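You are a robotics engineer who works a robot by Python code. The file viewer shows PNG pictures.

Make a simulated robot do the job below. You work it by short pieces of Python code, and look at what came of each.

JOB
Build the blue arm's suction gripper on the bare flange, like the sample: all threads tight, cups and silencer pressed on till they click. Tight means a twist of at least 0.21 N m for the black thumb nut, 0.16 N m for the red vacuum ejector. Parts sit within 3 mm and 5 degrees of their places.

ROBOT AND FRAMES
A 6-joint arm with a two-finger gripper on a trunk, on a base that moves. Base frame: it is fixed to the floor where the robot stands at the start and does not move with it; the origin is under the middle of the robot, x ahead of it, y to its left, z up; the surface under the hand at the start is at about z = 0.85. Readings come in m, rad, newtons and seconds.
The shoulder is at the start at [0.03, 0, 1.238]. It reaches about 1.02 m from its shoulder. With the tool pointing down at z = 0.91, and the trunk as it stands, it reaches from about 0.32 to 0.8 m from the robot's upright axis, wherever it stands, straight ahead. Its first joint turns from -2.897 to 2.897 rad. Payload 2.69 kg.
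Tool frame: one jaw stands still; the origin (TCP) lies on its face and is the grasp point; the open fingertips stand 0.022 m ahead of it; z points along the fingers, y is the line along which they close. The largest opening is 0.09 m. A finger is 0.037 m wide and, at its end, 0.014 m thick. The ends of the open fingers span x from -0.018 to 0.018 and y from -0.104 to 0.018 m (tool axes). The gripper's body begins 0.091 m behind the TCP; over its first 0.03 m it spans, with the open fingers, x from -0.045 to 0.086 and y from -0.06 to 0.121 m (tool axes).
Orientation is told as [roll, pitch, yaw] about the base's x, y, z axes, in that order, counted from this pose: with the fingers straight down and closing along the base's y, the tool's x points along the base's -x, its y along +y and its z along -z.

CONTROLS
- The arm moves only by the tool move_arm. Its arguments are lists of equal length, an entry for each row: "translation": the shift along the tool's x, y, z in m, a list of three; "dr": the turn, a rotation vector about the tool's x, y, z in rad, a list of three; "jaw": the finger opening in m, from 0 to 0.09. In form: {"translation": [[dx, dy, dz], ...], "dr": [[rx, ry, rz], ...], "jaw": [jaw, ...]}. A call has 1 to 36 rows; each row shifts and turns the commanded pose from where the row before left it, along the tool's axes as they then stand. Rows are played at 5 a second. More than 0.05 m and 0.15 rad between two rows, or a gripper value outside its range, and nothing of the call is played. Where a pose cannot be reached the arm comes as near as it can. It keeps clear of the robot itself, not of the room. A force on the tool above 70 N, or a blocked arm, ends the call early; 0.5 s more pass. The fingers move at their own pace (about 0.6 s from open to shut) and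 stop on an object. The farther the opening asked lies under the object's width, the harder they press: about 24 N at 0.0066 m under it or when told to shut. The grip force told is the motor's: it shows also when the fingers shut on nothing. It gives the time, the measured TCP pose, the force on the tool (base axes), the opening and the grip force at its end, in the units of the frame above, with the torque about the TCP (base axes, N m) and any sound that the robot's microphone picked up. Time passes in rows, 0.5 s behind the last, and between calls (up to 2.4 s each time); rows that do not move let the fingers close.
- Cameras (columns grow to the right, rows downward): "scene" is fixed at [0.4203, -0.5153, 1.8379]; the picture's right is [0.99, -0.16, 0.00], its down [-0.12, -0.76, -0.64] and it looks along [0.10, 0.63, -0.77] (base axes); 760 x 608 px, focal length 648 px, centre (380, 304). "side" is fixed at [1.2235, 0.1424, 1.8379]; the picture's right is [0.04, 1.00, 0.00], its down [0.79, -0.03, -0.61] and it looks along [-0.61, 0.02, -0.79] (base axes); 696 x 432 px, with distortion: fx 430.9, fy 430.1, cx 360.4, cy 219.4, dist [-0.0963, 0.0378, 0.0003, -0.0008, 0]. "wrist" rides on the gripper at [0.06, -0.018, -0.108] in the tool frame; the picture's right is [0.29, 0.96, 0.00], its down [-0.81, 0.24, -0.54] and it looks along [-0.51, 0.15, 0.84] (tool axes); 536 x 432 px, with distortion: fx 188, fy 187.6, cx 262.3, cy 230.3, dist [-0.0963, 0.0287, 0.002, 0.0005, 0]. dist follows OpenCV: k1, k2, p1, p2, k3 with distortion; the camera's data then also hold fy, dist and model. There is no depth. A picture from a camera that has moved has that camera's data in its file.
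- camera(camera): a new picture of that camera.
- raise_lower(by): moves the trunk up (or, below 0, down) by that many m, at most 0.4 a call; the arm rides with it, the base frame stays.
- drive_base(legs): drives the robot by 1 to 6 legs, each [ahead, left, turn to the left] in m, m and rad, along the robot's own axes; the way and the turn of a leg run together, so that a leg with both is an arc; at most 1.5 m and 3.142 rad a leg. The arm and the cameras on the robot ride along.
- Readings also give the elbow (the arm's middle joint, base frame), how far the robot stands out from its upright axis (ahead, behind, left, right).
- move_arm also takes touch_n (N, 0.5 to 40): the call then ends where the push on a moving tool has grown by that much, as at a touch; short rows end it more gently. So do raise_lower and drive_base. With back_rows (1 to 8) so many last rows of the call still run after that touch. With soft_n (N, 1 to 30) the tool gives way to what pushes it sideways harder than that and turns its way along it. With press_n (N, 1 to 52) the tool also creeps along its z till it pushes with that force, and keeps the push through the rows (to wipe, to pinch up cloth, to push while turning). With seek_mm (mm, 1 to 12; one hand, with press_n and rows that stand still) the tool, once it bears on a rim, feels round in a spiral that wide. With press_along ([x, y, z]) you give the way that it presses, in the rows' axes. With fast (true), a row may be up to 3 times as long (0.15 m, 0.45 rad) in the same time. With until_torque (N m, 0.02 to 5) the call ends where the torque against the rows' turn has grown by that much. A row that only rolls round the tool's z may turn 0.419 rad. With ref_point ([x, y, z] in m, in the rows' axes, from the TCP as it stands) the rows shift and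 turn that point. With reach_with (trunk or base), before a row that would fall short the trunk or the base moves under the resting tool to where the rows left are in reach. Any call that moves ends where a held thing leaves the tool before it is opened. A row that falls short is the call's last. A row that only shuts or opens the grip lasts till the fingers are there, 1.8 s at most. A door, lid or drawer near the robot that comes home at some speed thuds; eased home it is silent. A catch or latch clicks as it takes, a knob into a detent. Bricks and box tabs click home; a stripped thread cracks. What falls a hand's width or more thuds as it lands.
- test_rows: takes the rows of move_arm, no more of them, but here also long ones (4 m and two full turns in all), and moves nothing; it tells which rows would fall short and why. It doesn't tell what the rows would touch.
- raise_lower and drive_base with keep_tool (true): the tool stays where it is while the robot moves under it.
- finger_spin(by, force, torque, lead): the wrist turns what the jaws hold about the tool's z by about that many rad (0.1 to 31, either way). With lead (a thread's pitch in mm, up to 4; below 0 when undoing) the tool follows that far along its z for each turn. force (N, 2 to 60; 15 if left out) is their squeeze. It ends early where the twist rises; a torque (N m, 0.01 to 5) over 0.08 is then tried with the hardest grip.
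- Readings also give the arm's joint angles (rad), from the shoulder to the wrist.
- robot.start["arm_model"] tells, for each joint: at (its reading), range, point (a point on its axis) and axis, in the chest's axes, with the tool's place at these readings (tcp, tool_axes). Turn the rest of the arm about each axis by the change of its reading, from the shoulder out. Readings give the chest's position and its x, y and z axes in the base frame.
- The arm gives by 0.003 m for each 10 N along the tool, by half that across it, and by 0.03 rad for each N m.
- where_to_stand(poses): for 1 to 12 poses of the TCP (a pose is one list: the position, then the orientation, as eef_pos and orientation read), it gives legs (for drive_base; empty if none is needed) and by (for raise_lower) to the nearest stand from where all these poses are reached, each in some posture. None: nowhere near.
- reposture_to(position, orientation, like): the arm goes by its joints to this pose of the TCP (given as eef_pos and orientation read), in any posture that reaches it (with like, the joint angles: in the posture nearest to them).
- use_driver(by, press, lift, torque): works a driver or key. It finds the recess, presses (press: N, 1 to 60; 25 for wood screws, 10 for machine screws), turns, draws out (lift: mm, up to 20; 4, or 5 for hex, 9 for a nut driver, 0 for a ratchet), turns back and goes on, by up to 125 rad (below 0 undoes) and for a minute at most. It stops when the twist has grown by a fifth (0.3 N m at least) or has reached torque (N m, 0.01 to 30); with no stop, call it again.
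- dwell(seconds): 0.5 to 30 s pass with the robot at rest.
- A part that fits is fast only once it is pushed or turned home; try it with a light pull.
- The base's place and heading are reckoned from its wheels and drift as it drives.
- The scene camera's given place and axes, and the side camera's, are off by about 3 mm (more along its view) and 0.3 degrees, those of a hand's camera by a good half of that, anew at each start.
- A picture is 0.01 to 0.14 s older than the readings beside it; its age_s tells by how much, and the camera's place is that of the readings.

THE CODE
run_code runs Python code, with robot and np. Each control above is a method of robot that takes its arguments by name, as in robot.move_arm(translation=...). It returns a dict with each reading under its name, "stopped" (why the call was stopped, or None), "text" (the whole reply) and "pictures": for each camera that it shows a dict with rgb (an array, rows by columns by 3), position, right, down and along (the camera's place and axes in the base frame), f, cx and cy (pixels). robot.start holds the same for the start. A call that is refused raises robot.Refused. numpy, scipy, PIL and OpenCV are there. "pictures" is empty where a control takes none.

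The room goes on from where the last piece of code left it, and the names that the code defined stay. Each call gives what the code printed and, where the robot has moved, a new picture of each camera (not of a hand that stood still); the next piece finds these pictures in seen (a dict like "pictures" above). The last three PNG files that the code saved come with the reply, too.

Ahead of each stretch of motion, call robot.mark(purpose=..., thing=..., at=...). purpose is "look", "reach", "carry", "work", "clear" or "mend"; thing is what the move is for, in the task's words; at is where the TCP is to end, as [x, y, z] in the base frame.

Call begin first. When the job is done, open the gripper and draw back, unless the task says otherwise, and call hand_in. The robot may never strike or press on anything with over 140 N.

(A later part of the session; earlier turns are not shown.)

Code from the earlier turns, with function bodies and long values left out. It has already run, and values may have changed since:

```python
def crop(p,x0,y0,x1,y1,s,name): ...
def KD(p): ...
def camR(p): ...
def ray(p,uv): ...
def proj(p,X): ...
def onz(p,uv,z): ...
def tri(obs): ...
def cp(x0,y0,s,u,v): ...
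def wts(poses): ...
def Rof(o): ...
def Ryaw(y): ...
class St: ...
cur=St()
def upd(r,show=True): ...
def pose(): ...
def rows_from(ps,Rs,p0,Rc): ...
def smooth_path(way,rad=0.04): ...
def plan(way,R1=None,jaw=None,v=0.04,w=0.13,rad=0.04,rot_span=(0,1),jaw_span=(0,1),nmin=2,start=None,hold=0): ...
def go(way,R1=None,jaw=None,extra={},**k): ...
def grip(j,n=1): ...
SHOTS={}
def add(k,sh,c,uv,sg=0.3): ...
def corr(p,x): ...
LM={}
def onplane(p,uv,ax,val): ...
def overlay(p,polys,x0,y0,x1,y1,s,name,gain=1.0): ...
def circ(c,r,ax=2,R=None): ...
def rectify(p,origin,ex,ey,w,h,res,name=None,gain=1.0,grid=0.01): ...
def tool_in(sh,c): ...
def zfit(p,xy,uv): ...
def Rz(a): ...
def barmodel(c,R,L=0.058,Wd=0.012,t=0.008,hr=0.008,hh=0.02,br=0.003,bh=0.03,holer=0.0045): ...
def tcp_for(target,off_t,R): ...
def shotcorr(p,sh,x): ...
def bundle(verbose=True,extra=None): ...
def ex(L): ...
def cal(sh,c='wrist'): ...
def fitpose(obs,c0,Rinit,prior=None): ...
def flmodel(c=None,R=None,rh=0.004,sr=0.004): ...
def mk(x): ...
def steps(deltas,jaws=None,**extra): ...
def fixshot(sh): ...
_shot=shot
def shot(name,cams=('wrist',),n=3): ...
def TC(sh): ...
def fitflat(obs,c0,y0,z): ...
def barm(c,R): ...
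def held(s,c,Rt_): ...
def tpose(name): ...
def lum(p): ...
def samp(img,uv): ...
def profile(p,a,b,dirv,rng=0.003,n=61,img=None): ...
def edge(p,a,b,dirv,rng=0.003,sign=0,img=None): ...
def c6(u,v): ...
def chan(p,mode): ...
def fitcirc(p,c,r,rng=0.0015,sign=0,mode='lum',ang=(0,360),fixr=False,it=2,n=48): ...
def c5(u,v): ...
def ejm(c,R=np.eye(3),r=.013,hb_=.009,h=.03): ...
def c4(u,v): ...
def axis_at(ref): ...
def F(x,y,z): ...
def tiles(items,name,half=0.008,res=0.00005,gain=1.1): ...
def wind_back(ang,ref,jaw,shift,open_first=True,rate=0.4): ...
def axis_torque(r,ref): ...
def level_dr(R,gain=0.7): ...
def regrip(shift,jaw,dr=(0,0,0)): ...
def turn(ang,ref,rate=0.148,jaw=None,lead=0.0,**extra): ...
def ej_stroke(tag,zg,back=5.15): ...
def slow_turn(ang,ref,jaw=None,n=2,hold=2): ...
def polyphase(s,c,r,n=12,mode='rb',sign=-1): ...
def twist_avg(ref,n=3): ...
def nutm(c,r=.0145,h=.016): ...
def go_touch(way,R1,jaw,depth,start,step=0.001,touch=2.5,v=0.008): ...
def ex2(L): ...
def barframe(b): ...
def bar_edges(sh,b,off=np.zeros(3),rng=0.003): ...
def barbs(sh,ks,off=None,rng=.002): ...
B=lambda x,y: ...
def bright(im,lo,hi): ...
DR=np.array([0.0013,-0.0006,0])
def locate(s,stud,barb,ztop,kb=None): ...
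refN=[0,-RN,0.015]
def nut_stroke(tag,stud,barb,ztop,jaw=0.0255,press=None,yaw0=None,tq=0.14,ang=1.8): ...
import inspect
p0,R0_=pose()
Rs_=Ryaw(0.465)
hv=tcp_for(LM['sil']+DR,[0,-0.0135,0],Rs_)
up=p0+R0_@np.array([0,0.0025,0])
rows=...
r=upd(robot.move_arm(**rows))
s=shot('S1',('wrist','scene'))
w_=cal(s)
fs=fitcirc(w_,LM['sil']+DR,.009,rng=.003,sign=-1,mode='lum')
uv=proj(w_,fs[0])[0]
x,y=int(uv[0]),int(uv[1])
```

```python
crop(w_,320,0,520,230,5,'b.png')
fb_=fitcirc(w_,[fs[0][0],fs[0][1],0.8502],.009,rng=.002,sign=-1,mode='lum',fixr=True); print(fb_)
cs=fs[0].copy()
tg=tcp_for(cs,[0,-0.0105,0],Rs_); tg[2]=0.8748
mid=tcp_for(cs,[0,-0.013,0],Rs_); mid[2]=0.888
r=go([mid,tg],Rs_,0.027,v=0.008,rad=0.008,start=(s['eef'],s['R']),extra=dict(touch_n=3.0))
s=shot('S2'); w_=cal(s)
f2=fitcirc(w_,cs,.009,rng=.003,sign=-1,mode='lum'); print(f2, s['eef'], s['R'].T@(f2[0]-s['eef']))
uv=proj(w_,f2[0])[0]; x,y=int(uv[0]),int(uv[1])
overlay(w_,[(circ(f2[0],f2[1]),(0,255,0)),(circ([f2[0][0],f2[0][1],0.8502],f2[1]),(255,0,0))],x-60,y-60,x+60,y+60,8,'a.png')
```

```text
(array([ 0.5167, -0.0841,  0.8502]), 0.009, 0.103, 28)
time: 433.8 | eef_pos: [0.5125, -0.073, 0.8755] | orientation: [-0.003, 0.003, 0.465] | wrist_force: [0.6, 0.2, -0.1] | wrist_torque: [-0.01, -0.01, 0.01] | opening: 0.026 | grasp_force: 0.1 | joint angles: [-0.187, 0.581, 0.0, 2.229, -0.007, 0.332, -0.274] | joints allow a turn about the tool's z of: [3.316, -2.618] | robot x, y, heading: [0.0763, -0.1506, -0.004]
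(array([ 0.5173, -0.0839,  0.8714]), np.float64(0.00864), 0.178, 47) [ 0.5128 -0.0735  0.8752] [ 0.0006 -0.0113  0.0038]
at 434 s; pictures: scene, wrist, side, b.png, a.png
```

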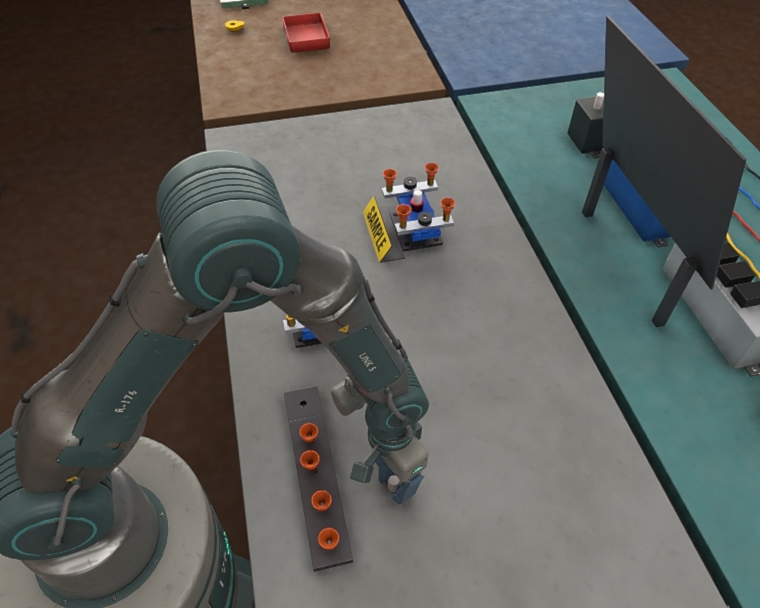

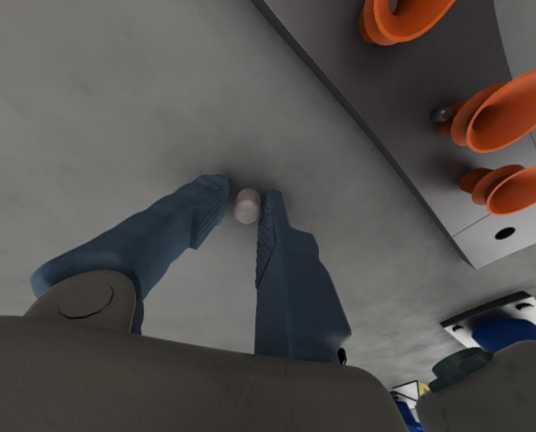

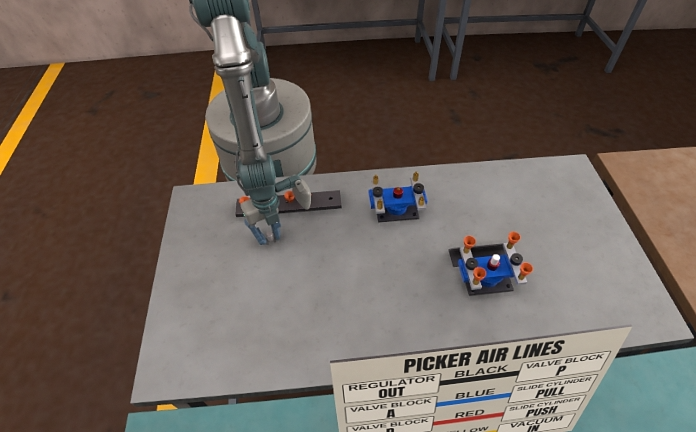

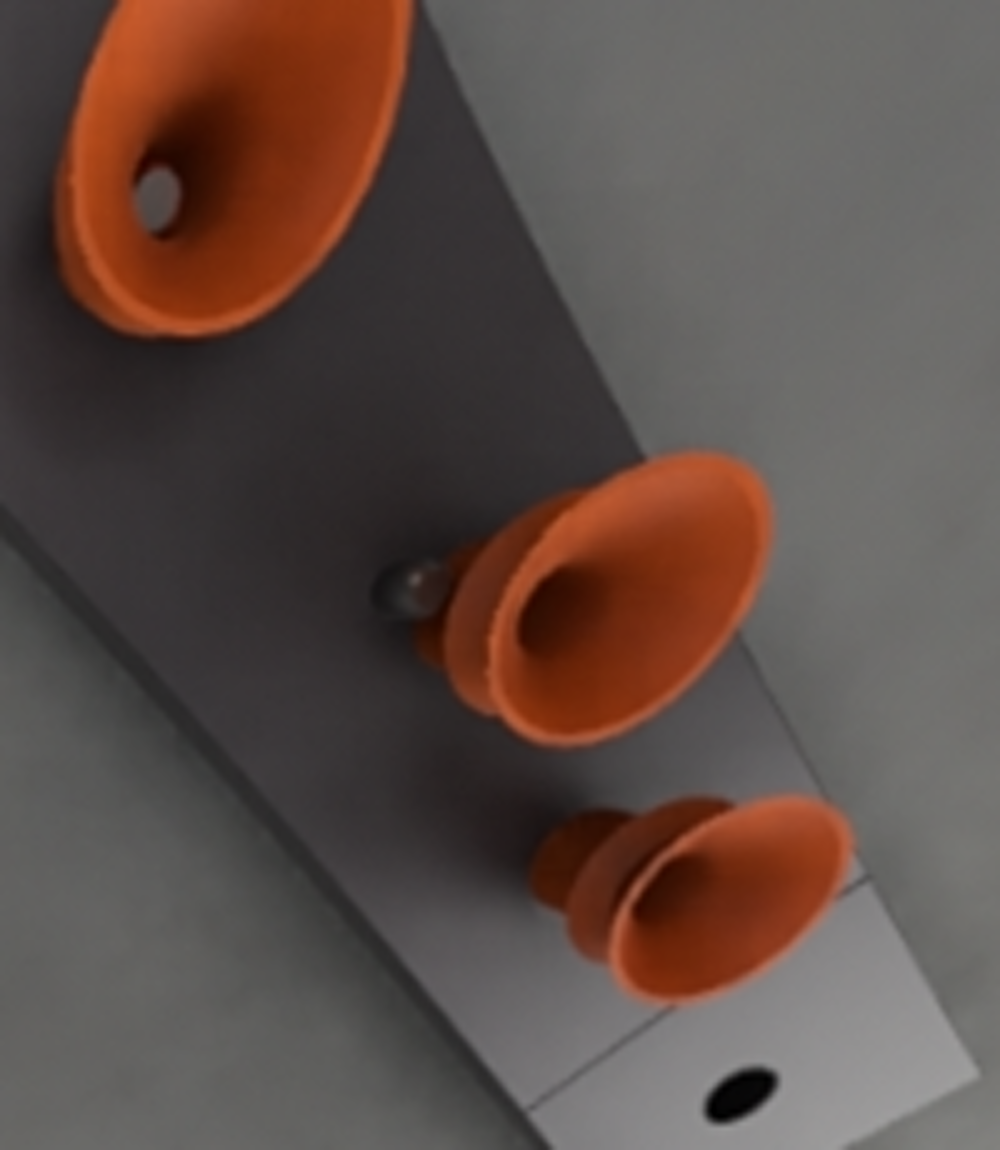

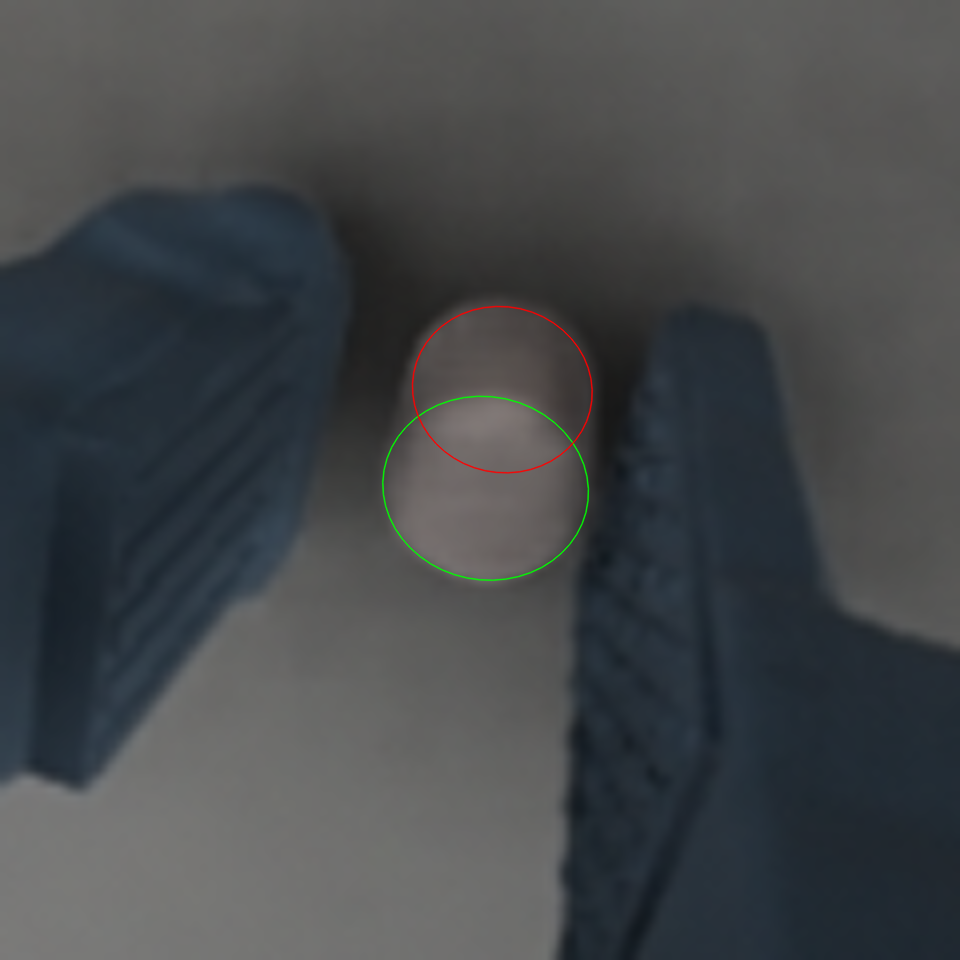

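```python
r=upd(robot.move_arm(translation=[[0.0005,-0.0017,0.0005],[0,0,0],[0,0,0]],dr=[[0,0,0]]*3,jaw=[0.023,0.019,0.0])); cur.jaw=0.0
s=shot('S3'); t_=TC(s)
zt_=s['eef'][2]-0.8714
f2=fitcirc(t_,[0,-0.0088,zt_],.009,rng=.002,sign=-1,mode='lum'); print(f2)
f3=fitcirc(t_,[0,-0.0088,zt_+0.0212],.009,rng=.002,sign=-1,mode='lum',fixr=True); print(f3)
uv=proj(t_,f2[0])[0]; x,y=int(uv[0]),int(uv[1])
overlay(t_,[(circ(f2[0],f2[1]),(0,255,0)),(circ(f3[0],f3[1]),(255,0,0))],x-60,y-60,x+60,y+60,8,'a.png',1.5)
```

```text
time: 435.4 | eef_pos: [0.5144, -0.0748, 0.8752] | orientation: [-0.003, 0.005, 0.465] | wrist_force: [0.2, -1.4, 3.5] | mean force: [-0.29, -0.27, 0.8] | wrist_torque: [-0.04, 0.0, 0.02] | opening: 0.0158 | grasp_force: 23.7 | joint angles: [-0.183, 0.581, 0.0, 2.225, -0.009, 0.335, -0.276] | joints allow a turn about the tool's z of: [3.316, -2.618] | robot x, y, heading: [0.0763, -0.1506, -0.004]
(array([-0.0001, -0.0082,  0.0044]), np.float64(0.00886), 0.164, 39)
(array([ 0.0004, -0.0085,  0.0256]), 0.009, 0.117, 34)
at 435 s; pictures: scene, wrist, side, a.png
```

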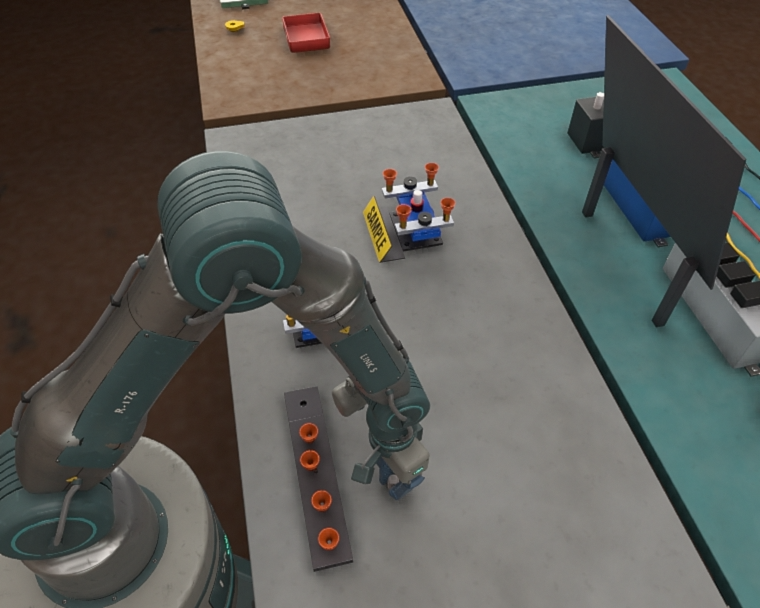

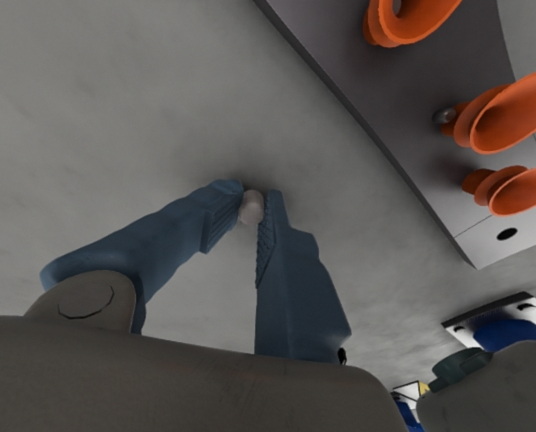

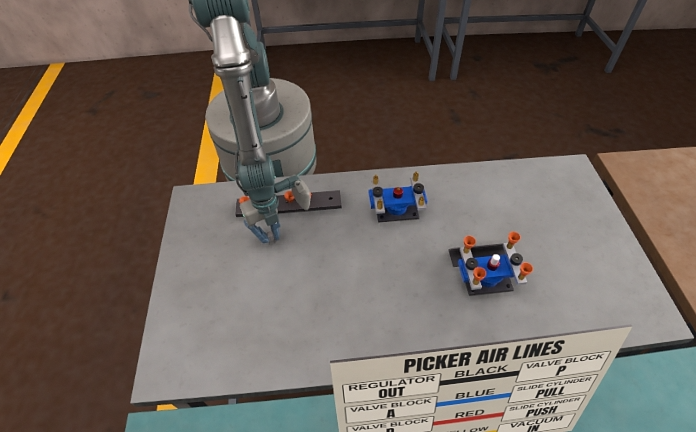

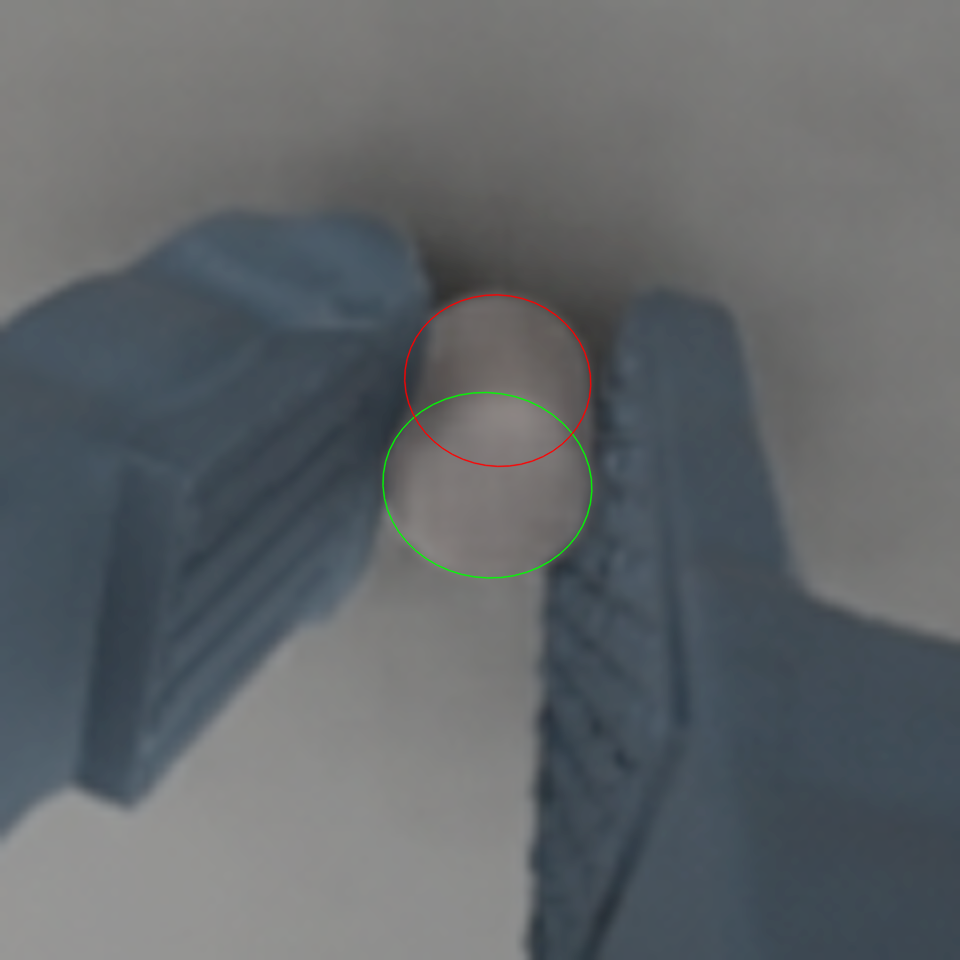

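```python
cb=np.array([0.0003,-0.0085,0.025])
hv=tcp_for(LM['ejb']+[0.001,0,0.0045],cb,Rs_)
p0,_=pose()
robot.mark(purpose='carry',thing='silencer',at=[float(hv[0]),float(hv[1]),0.956])
r=go([[p0[0],p0[1],0.93],[0.47,0.12,1.01],[hv[0],hv[1],1.01],hv],Rs_,0.0,v=0.04,rad=0.035,hold=1)
s=shot('S4',('wrist','scene')); w_=cal(s); t_=TC(s)
b=barbs(s,['bMn','bPn','bPf','bMf'])
f2=fitcirc(t_,[0,-0.0088,zt_],.009,rng=.002,sign=-1,mode='lum'); print(f2)
f3=fitcirc(t_,[0,-0.0088,zt_+0.0212],.009,rng=.002,sign=-1,mode='b',fixr=True); print(f3)
uv=proj(t_,f2[0])[0]; x,y=int(uv[0]),int(uv[1])
off=np.mean([b[k][0]-LM[k] for k in ['bMn','bPn']],0)
ej=LM['ejb']+off
overlay(w_,[(circ(ej,.003),(0,255,0)),(circ([ej[0],ej[1],0.9305],.012),(0,255,255))],x-60,y-60,x+60,y+60,8,'a.png',1.5)
print('sil bottom',s['eef']+s['R']@cb,'barb',ej)
```

```text
time: 439.0 | eef_pos: [0.4159, 0.2846, 0.969] | orientation: [0.002, -0.002, 0.467] | wrist_force: [0.8, -0.1, 0.1] | wrist_torque: [-0.04, 0.01, 0.0] | opening: 0.0158 | grasp_force: 23.6 | joint angles: [-0.944, 0.567, 0.0, 1.836, 0.002, 0.733, 0.476] | joints allow a turn about the tool's z of: [2.443, -3.491] | robot x, y, heading: [0.0763, -0.1506, -0.004]
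   bMn [0.0003 0.0004 0.    ] (0.159, 48)
   bPn [0.0003 0.0004 0.    ] (0.16, 48)
   bPf [ 0.0003 -0.0027  0.    ] (0.161, 17)
   bMf [0.0007 0.0004 0.    ] (0.195, 48)
(array([-0.0004, -0.008 ,  0.0044]), np.float64(0.00856), 0.22, 32)
(array([ 0.0005, -0.0086,  0.0256]), 0.009, 0.113, 28)
sil bottom [0.4203 0.2769 0.9446] barb [0.4226 0.278  0.9398]
at 439 s; pictures: scene, wrist, side, t.png, a.png
```

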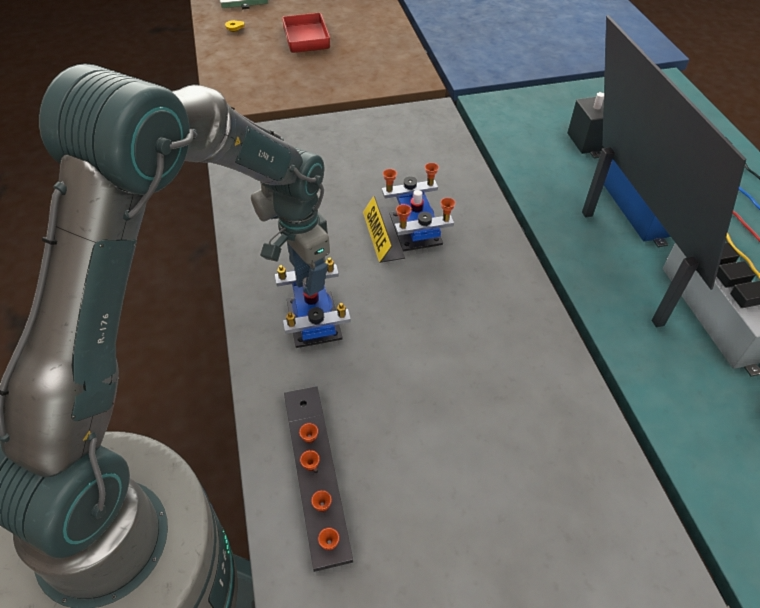

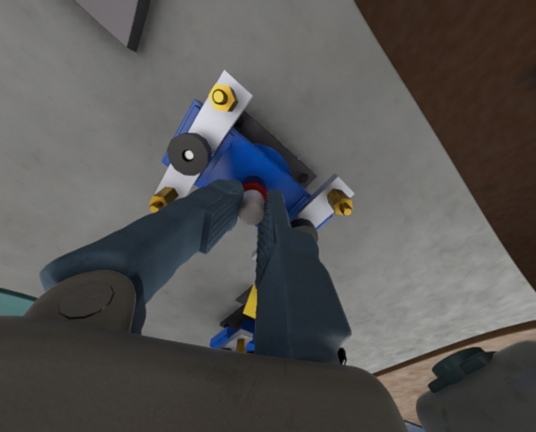

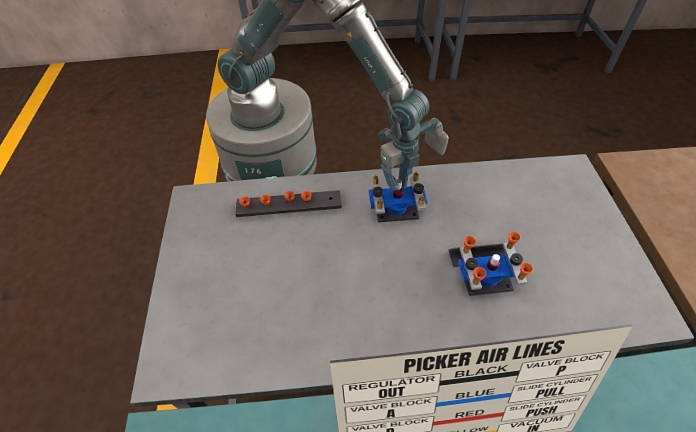

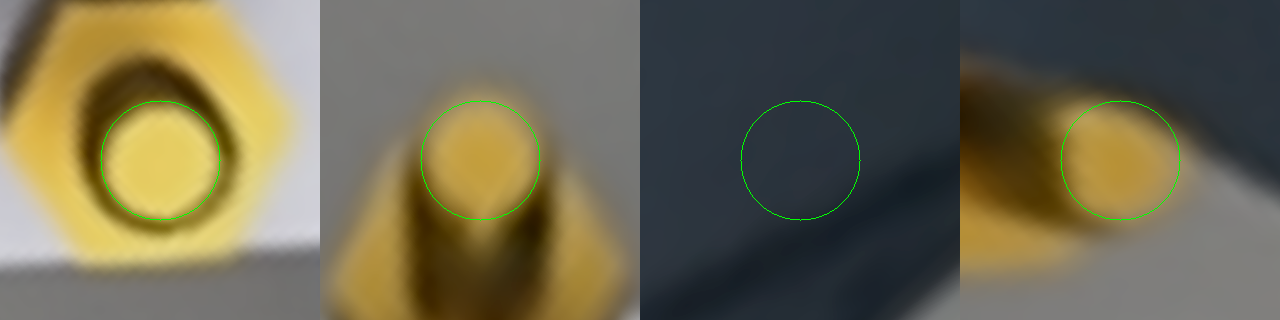

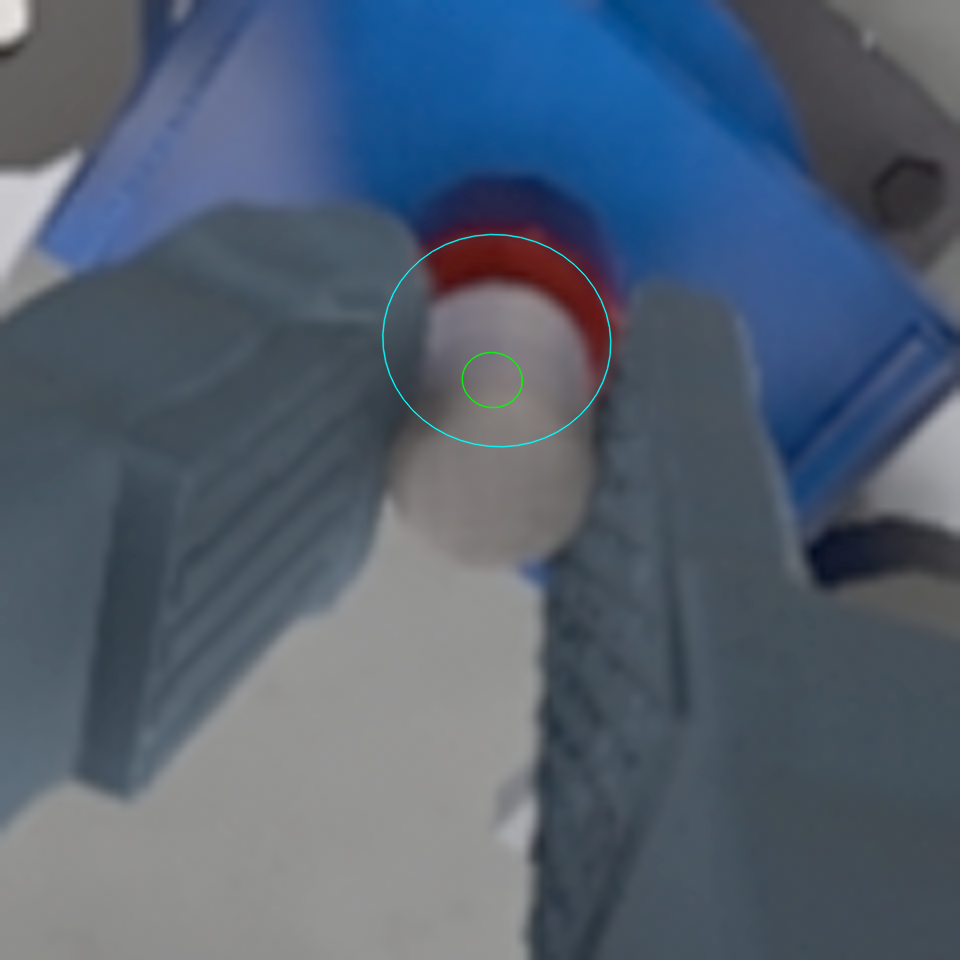

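```python
def sil_err(tag):
    s=shot(tag); w_=cal(s); t_=TC(s)
    o=[fitcirc(w_,LM[k]+[0.0007,0,0],.003,rng=.002,fixr=True,sign=-1,mode='r',it=3)[0]-LM[k] for k in ['bMn','bPn']]
    ej=LM['ejb']+np.mean(o,0)+[0.0002,0.0001,0]
    f3=fitcirc(t_,cb,.009,rng=.002,sign=-1,mode='lum',fixr=True); f2=fitcirc(t_,cb-[0,0,0.0212],.0088,rng=.002,sign=-1,mode='lum',fixr=True)
    bt=s['eef']+s['R']@cb
    print(' offs',np.array(o)*1000,'bottom',bt,'err',(ej-bt)*1000,'in hand',f3,f2)
    uv=proj(t_,cb)[0]; x,y=int(uv[0]),int(uv[1])
    overlay(t_,[(circ(cb,.009),(0,255,0)),(circ(cb-[0,0,0.0212],.0088),(0,255,255))],x-50,y-45,x+50,y+55,8,'a.png',1.5)
    return ej-bt
d=ej+[0.0002,0.0001,0]-(s['eef']+s['R']@cb); d[2]=0
r=steps([d*0.6,d*0.4+[0,0,-0.0005]]+[[0,0,-0.001]]*13,touch_n=3.0)
d=sil_err('S5')
```

```text
time: 442.6 | eef_pos: [0.4205, 0.286, 0.9573] | orientation: [0.007, -0.003, 0.465] | wrist_force: [0.1, -0.8, -1.9] | wrist_torque: [0.09, 0.08, -0.03] | opening: 0.0158 | grasp_force: 24.1 | joint angles: [-0.941, 0.59, 0.0, 1.834, 0.005, 0.71, 0.471] | joints allow a turn about the tool's z of: [2.443, -3.491] | robot x, y, heading: [0.0763, -0.1506, -0.004] | heard: snap | stopped in row 15: the force on the tool changed by as much as was asked; the commanded pose now lies on the row's line, as far along as the tool got
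 offs [[ 1.5911 -0.1738  0.    ]
 [ 1.4924 -0.1421  0.    ]] bottom [0.4241 0.2779 0.9329] err [-0.098  -0.4159  6.9061] in hand (array([ 0.0007, -0.0086,  0.025 ]), 0.009, 0.11, 28) (array([-0.0002, -0.0084,  0.0038]), 0.0088, 0.169, 29)
at 443 s; pictures: scene, wrist, side, a.png
```

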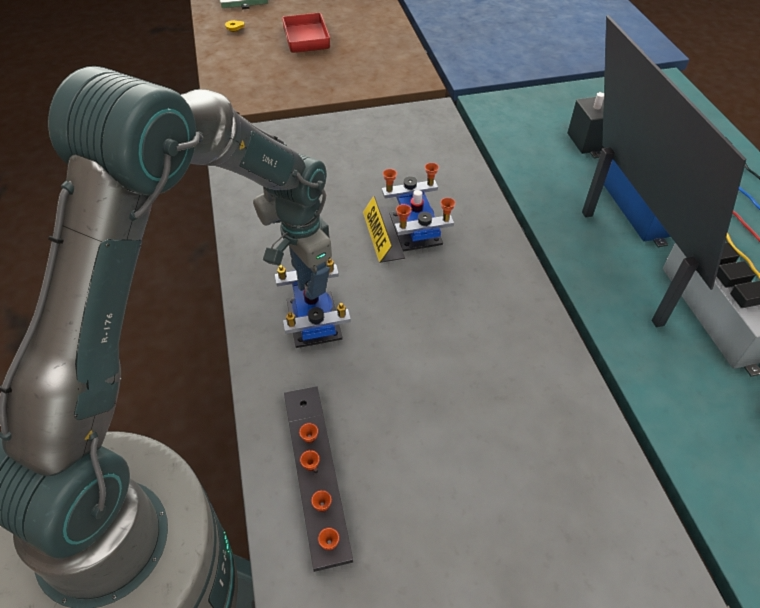

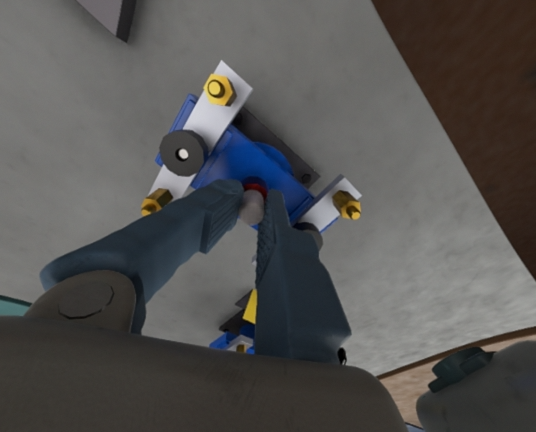

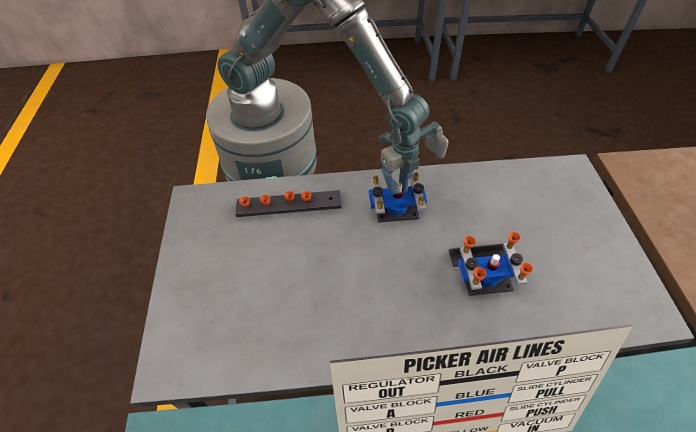

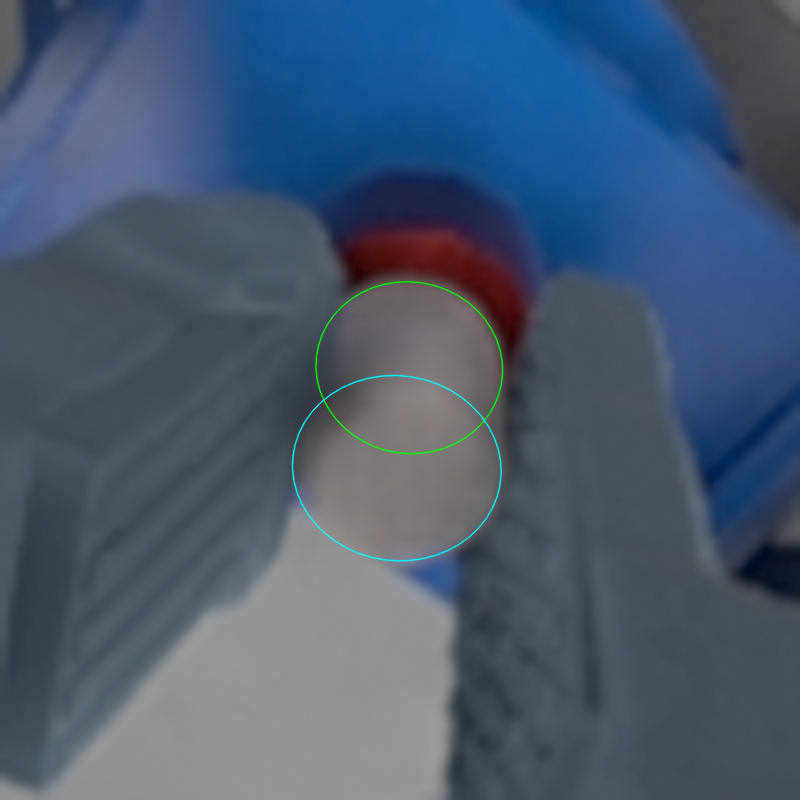

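```python
robot.mark(purpose='work',thing='silencer',at=[0.4205,0.286,0.956])
r=steps([[0,0,-0.0015]]*3+[[0,0,0]]*2)
r=steps([[0,0,0.002]]*2+[[0,0,0.0015]]+[[0,0,0]]*2)
d=sil_err('S6')
```

```text
time: 443.6 | eef_pos: [0.4205, 0.286, 0.9573] | orientation: [0.006, -0.003, 0.465] | wrist_force: [0.0, -2.4, 7.9] | mean force: [-0.35, -2.38, 8.17] | wrist_torque: [0.0, 0.05, 0.01] | opening: 0.0158 | grasp_force: 24.3 | joint angles: [-0.942, 0.593, 0.0, 1.831, 0.003, 0.712, 0.473] | joints allow a turn about the tool's z of: [2.443, -3.491] | robot x, y, heading: [0.0763, -0.1506, -0.004]
time: 444.7 | eef_pos: [0.4205, 0.286, 0.9573] | orientation: [0.007, -0.003, 0.465] | wrist_force: [0.1, -1.1, -4.3] | mean force: [0.34, -1.61, -3.97] | wrist_torque: [0.15, 0.06, -0.01] | opening: 0.0158 | grasp_force: 23.7 | joint angles: [-0.941, 0.588, 0.0, 1.836, 0.007, 0.71, 0.469] | joints allow a turn about the tool's z of: [2.443, -3.491] | robot x, y, heading: [0.0763, -0.1506, -0.004]
 offs [[ 1.5613 -0.1952  0.    ]
 [ 1.48   -0.2239  0.    ]] bottom [0.4241 0.2779 0.9329] err [-0.0984 -0.4882  6.895 ] in hand (array([ 0.0007, -0.0086,  0.025 ]), 0.009, 0.113, 28) (array([-0.    , -0.0083,  0.0038]), 0.0088, 0.197, 31)
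at 445 s; pictures: scene, wrist, side, a.png
```

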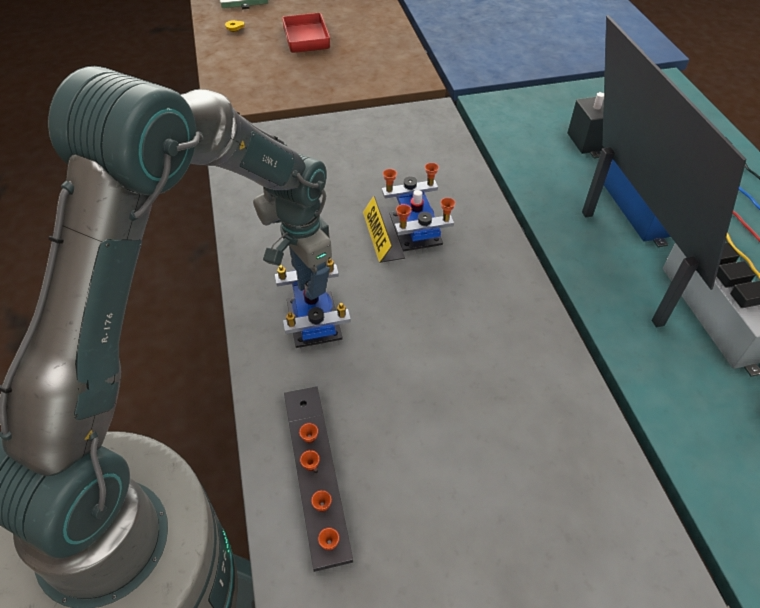

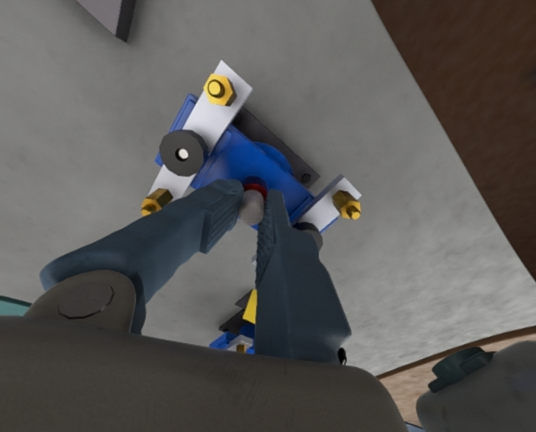

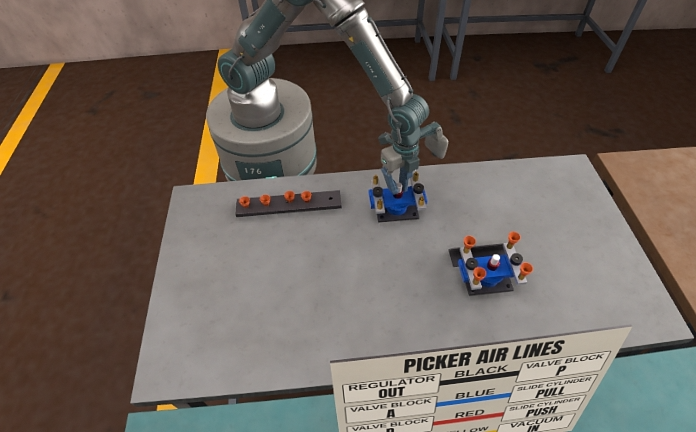

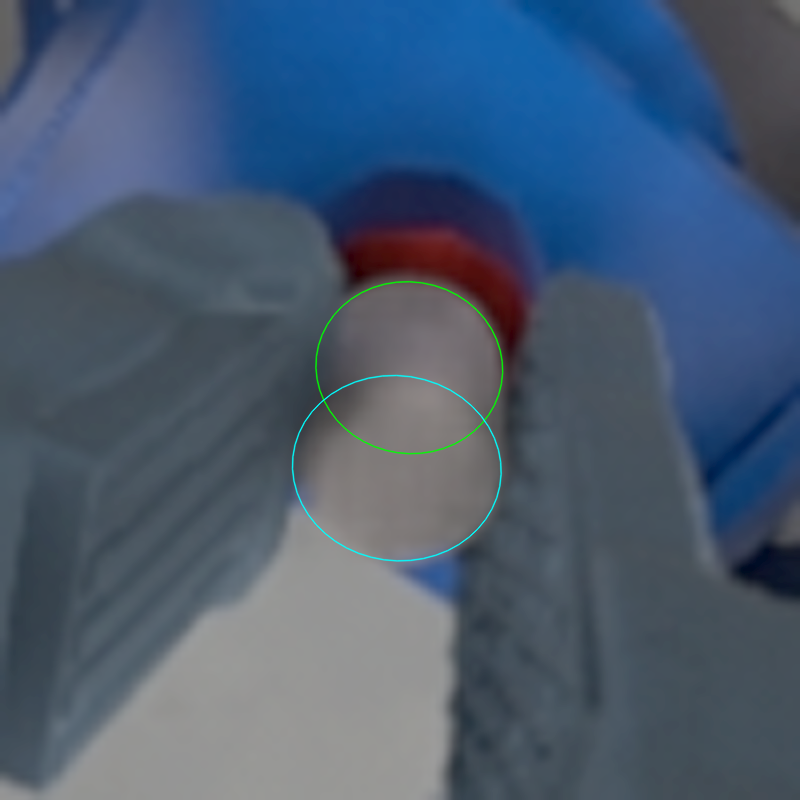

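```python
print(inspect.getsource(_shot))
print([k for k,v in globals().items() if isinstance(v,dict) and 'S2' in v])
p0,R0_=pose()
for k in ['cup1','cup2','cup3','cup4']:
    for yaw in [1.645,-1.5]:
        R1=Ryaw(yaw); tg=tcp_for(LM[k],[0,-0.016,0],R1); tg[2]=0.889
        T,Dr=rows_from([p0+[0,0,0.06],tg+[0,0,0.06],tg],[R0_,R1,R1],p0,R0_)
        t=robot.test_rows(translation=T,dr=Dr,jaw=[0.04]*3)
        print(k,yaw,t['text'][:400].replace('\n',' | '))
```

```text
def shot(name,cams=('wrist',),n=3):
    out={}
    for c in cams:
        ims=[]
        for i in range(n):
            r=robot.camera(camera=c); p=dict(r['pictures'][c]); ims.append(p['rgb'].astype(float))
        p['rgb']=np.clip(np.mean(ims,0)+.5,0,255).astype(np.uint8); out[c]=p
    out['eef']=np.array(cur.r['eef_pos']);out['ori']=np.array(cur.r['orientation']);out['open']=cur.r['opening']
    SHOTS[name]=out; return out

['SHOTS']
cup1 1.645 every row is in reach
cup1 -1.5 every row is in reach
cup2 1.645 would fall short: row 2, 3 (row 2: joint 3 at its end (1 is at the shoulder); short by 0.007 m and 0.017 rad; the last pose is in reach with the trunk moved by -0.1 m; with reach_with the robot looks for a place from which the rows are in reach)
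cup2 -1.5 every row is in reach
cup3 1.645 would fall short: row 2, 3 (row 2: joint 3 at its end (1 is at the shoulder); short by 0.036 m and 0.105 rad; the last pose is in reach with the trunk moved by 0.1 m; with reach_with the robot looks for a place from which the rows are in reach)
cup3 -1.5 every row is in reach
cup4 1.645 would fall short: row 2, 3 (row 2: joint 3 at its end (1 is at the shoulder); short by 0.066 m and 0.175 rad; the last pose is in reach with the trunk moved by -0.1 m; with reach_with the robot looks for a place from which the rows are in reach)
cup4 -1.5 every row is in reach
at 445 s; pictures: scene, wrist, side
```

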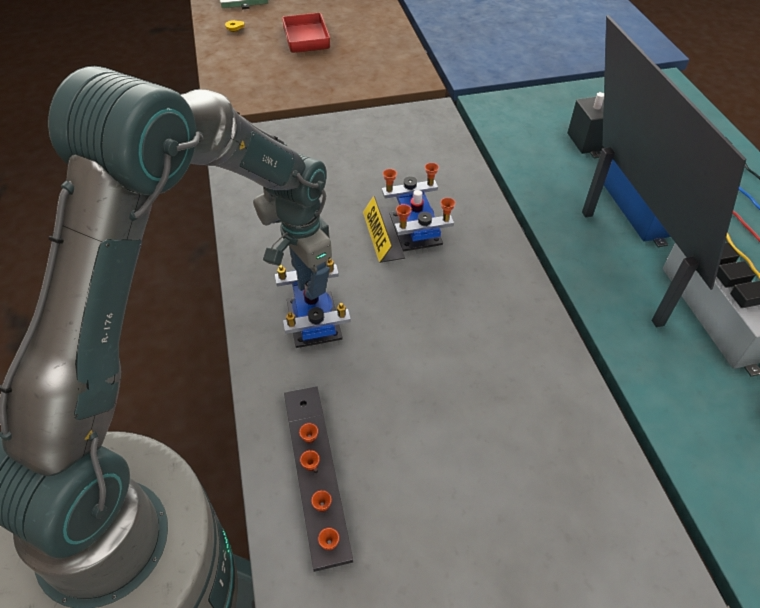

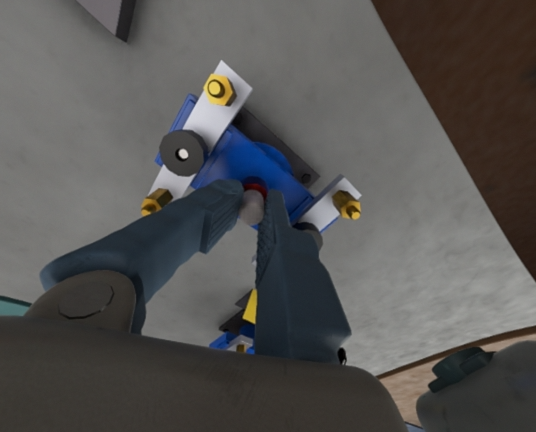

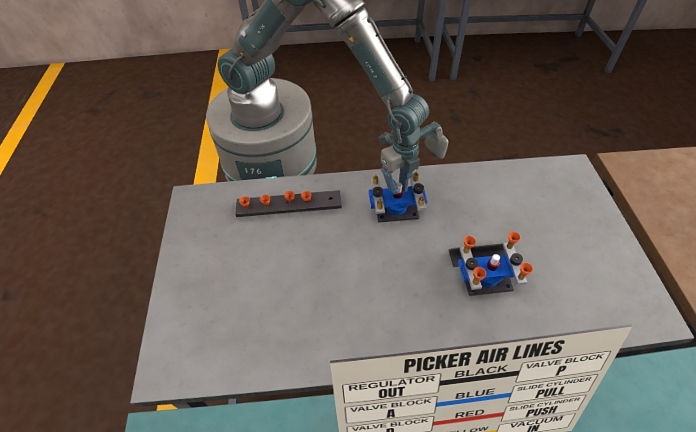

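```python
from PIL import Image
ims=[]
for tag,k in [('S1','cup1'),('S2','cup1'),('S1','cup2')]:
    w_=cal(SHOTS[tag])
    f=fitcirc(w_,LM[k]+[0.001,-0.0005,0.0005],.015,rng=.003,sign=-1,mode='r'); print(tag,k,f)
    c=f[0]
    # resample on the vertical plane through the axis, facing the camera
    v=c-np.array(w_['position']); v[2]=0; v/=np.linalg.norm(v); u=np.array([v[1],-v[0],0])
    X,Z=np.meshgrid(np.linspace(-0.02,0.02,480),np.linspace(0.905,0.845,720))
    P=c[None,:]*[1,1,0]+X.reshape(-1,1)*u+Z.reshape(-1,1)*[0,0,1]
    uv=proj(w_,P).astype(np.float32)
    import cv2
    im=cv2.remap(w_['rgb'],uv[:,0].reshape(X.shape),uv[:,1].reshape(X.shape),cv2.INTER_CUBIC)
    im=np.clip(im*1.4,0,255).astype(np.uint8)
    for z in np.arange(0.850,0.901,0.005):
        y=int((0.905-z)/0.06*720); cv2.line(im,(0,y),(20,y),(0,255,0),1); cv2.putText(im,'%d'%round(z*1000),(22,y+4),0,0.4,(0,255,0))
    for x in np.arange(-0.015,0.0151,0.005):
        xx=int((x+0.02)/0.04*480); 
        for z in np.arange(0.850,0.901,0.005): cv2.circle(im,(xx,int((0.905-z)/0.06*720)),1,(0,255,255),-1)
    ims.append(im)
Image.fromarray(np.hstack(ims)).save('a.png')
```

```text
S1 cup1 (array([0.3914, 0.016 , 0.8877]), np.float64(0.01536), 0.148, 44)
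S2 cup1 (array([0.3922, 0.0158, 0.8877]), np.float64(0.01559), 0.186, 35)
S1 cup2 (array([ 0.3892, -0.0346,  0.8884]), np.float64(0.01515), 0.018, 48)
at 445 s; pictures: a.png
```

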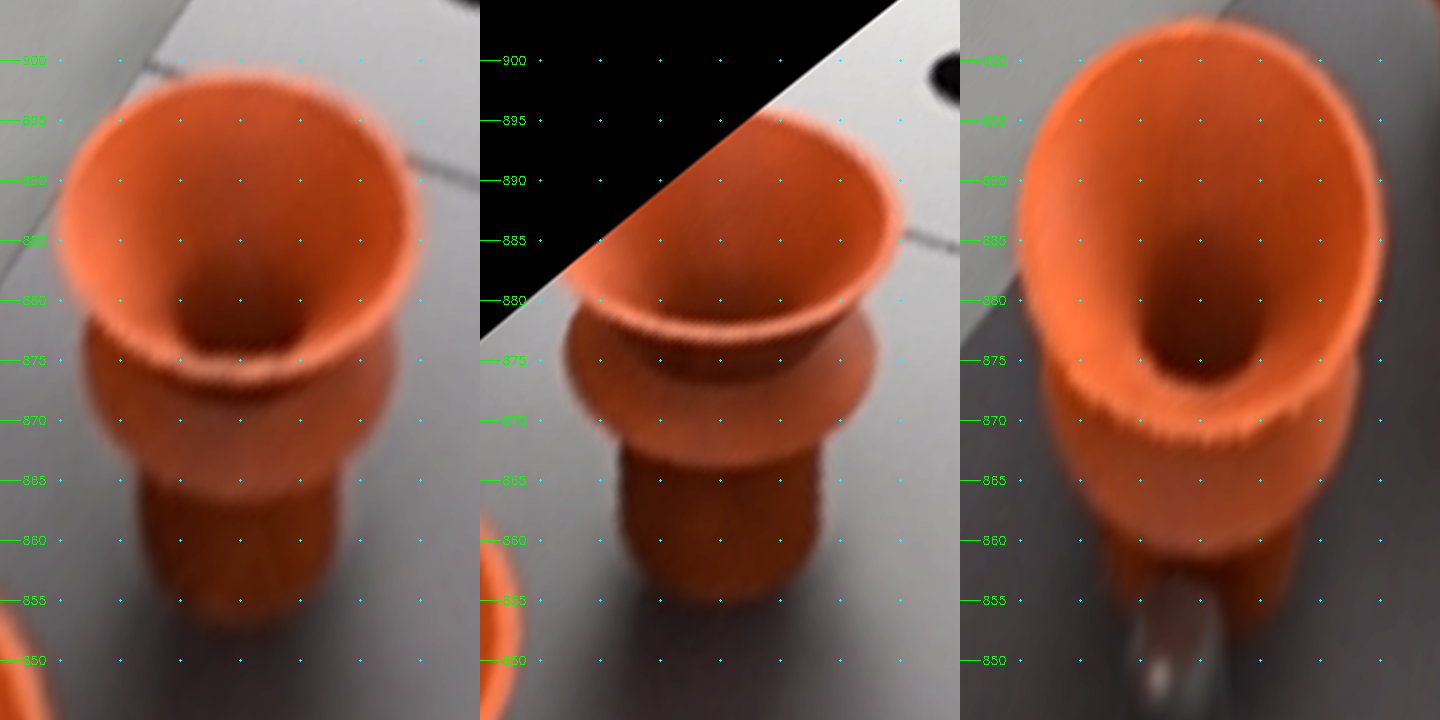

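```python
p0,R0_=pose()
robot.mark(purpose='clear',thing='silencer',at=[float(p0[0]),float(p0[1]),1.01])
r=upd(robot.move_arm(translation=[[0,0,0.001],[0,0,0],[0,0.002,0],[0,0.001,-0.008],[0,0,-0.018],[0,0,-0.02],[0,0,-0.01]],dr=[[0,0,0]]*7,jaw=[0.0,0.025,0.026,0.028,0.03,0.034,0.038])); cur.jaw=0.038
Rc_=Ryaw(1.4)
hv=tcp_for(LM['cup1']+DR,[0,-0.019,0],Rc_); hv[2]=0.919
robot.mark(purpose='reach',thing='suction cup',at=[float(hv[0]),float(hv[1]),0.893])
r=upd(robot.drive_base(legs=[[-0.12,0,0]],keep_tool=True))
s=shot('C0',('wrist','scene','side'))
b=barbs(s,['bMn','bPn','bMf'],rng=.003)
```

```text
time: 447.7 | eef_pos: [0.4172, 0.2883, 1.0134] | orientation: [-0.001, -0.005, 0.465] | wrist_force: [0.5, -0.3, -0.6] | wrist_torque: [-0.04, 0.01, 0.0] | opening: 0.0382 | grasp_force: 0.0 | joint angles: [-0.948, 0.501, 0.0, 1.801, -0.003, 0.831, 0.483] | joints allow a turn about the tool's z of: [2.443, -3.491] | robot x, y, heading: [0.0763, -0.1506, -0.004]
time: 450.6 | eef_pos: [0.4158, 0.286, 1.0155] | orientation: [-0.001, -0.005, 0.465] | wrist_force: [-0.2, -0.5, -0.2] | wrist_torque: [-0.04, -0.01, 0.03] | opening: 0.0382 | grasp_force: 0.1 | joint angles: [-0.789, 0.663, 0.0, 1.51, -0.002, 0.962, 0.323] | robot x, y, heading: [-0.0487, -0.1512, -0.003]
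   bMn [-0.0012 -0.0012  0.    ] (0.137, 47)
   bPn [-0.0015 -0.0006  0.    ] (0.216, 48)
   bMf [0.0023 0.0013 0.    ] (0.928, 45)
at 451 s; pictures: scene, wrist, side, t.png
```

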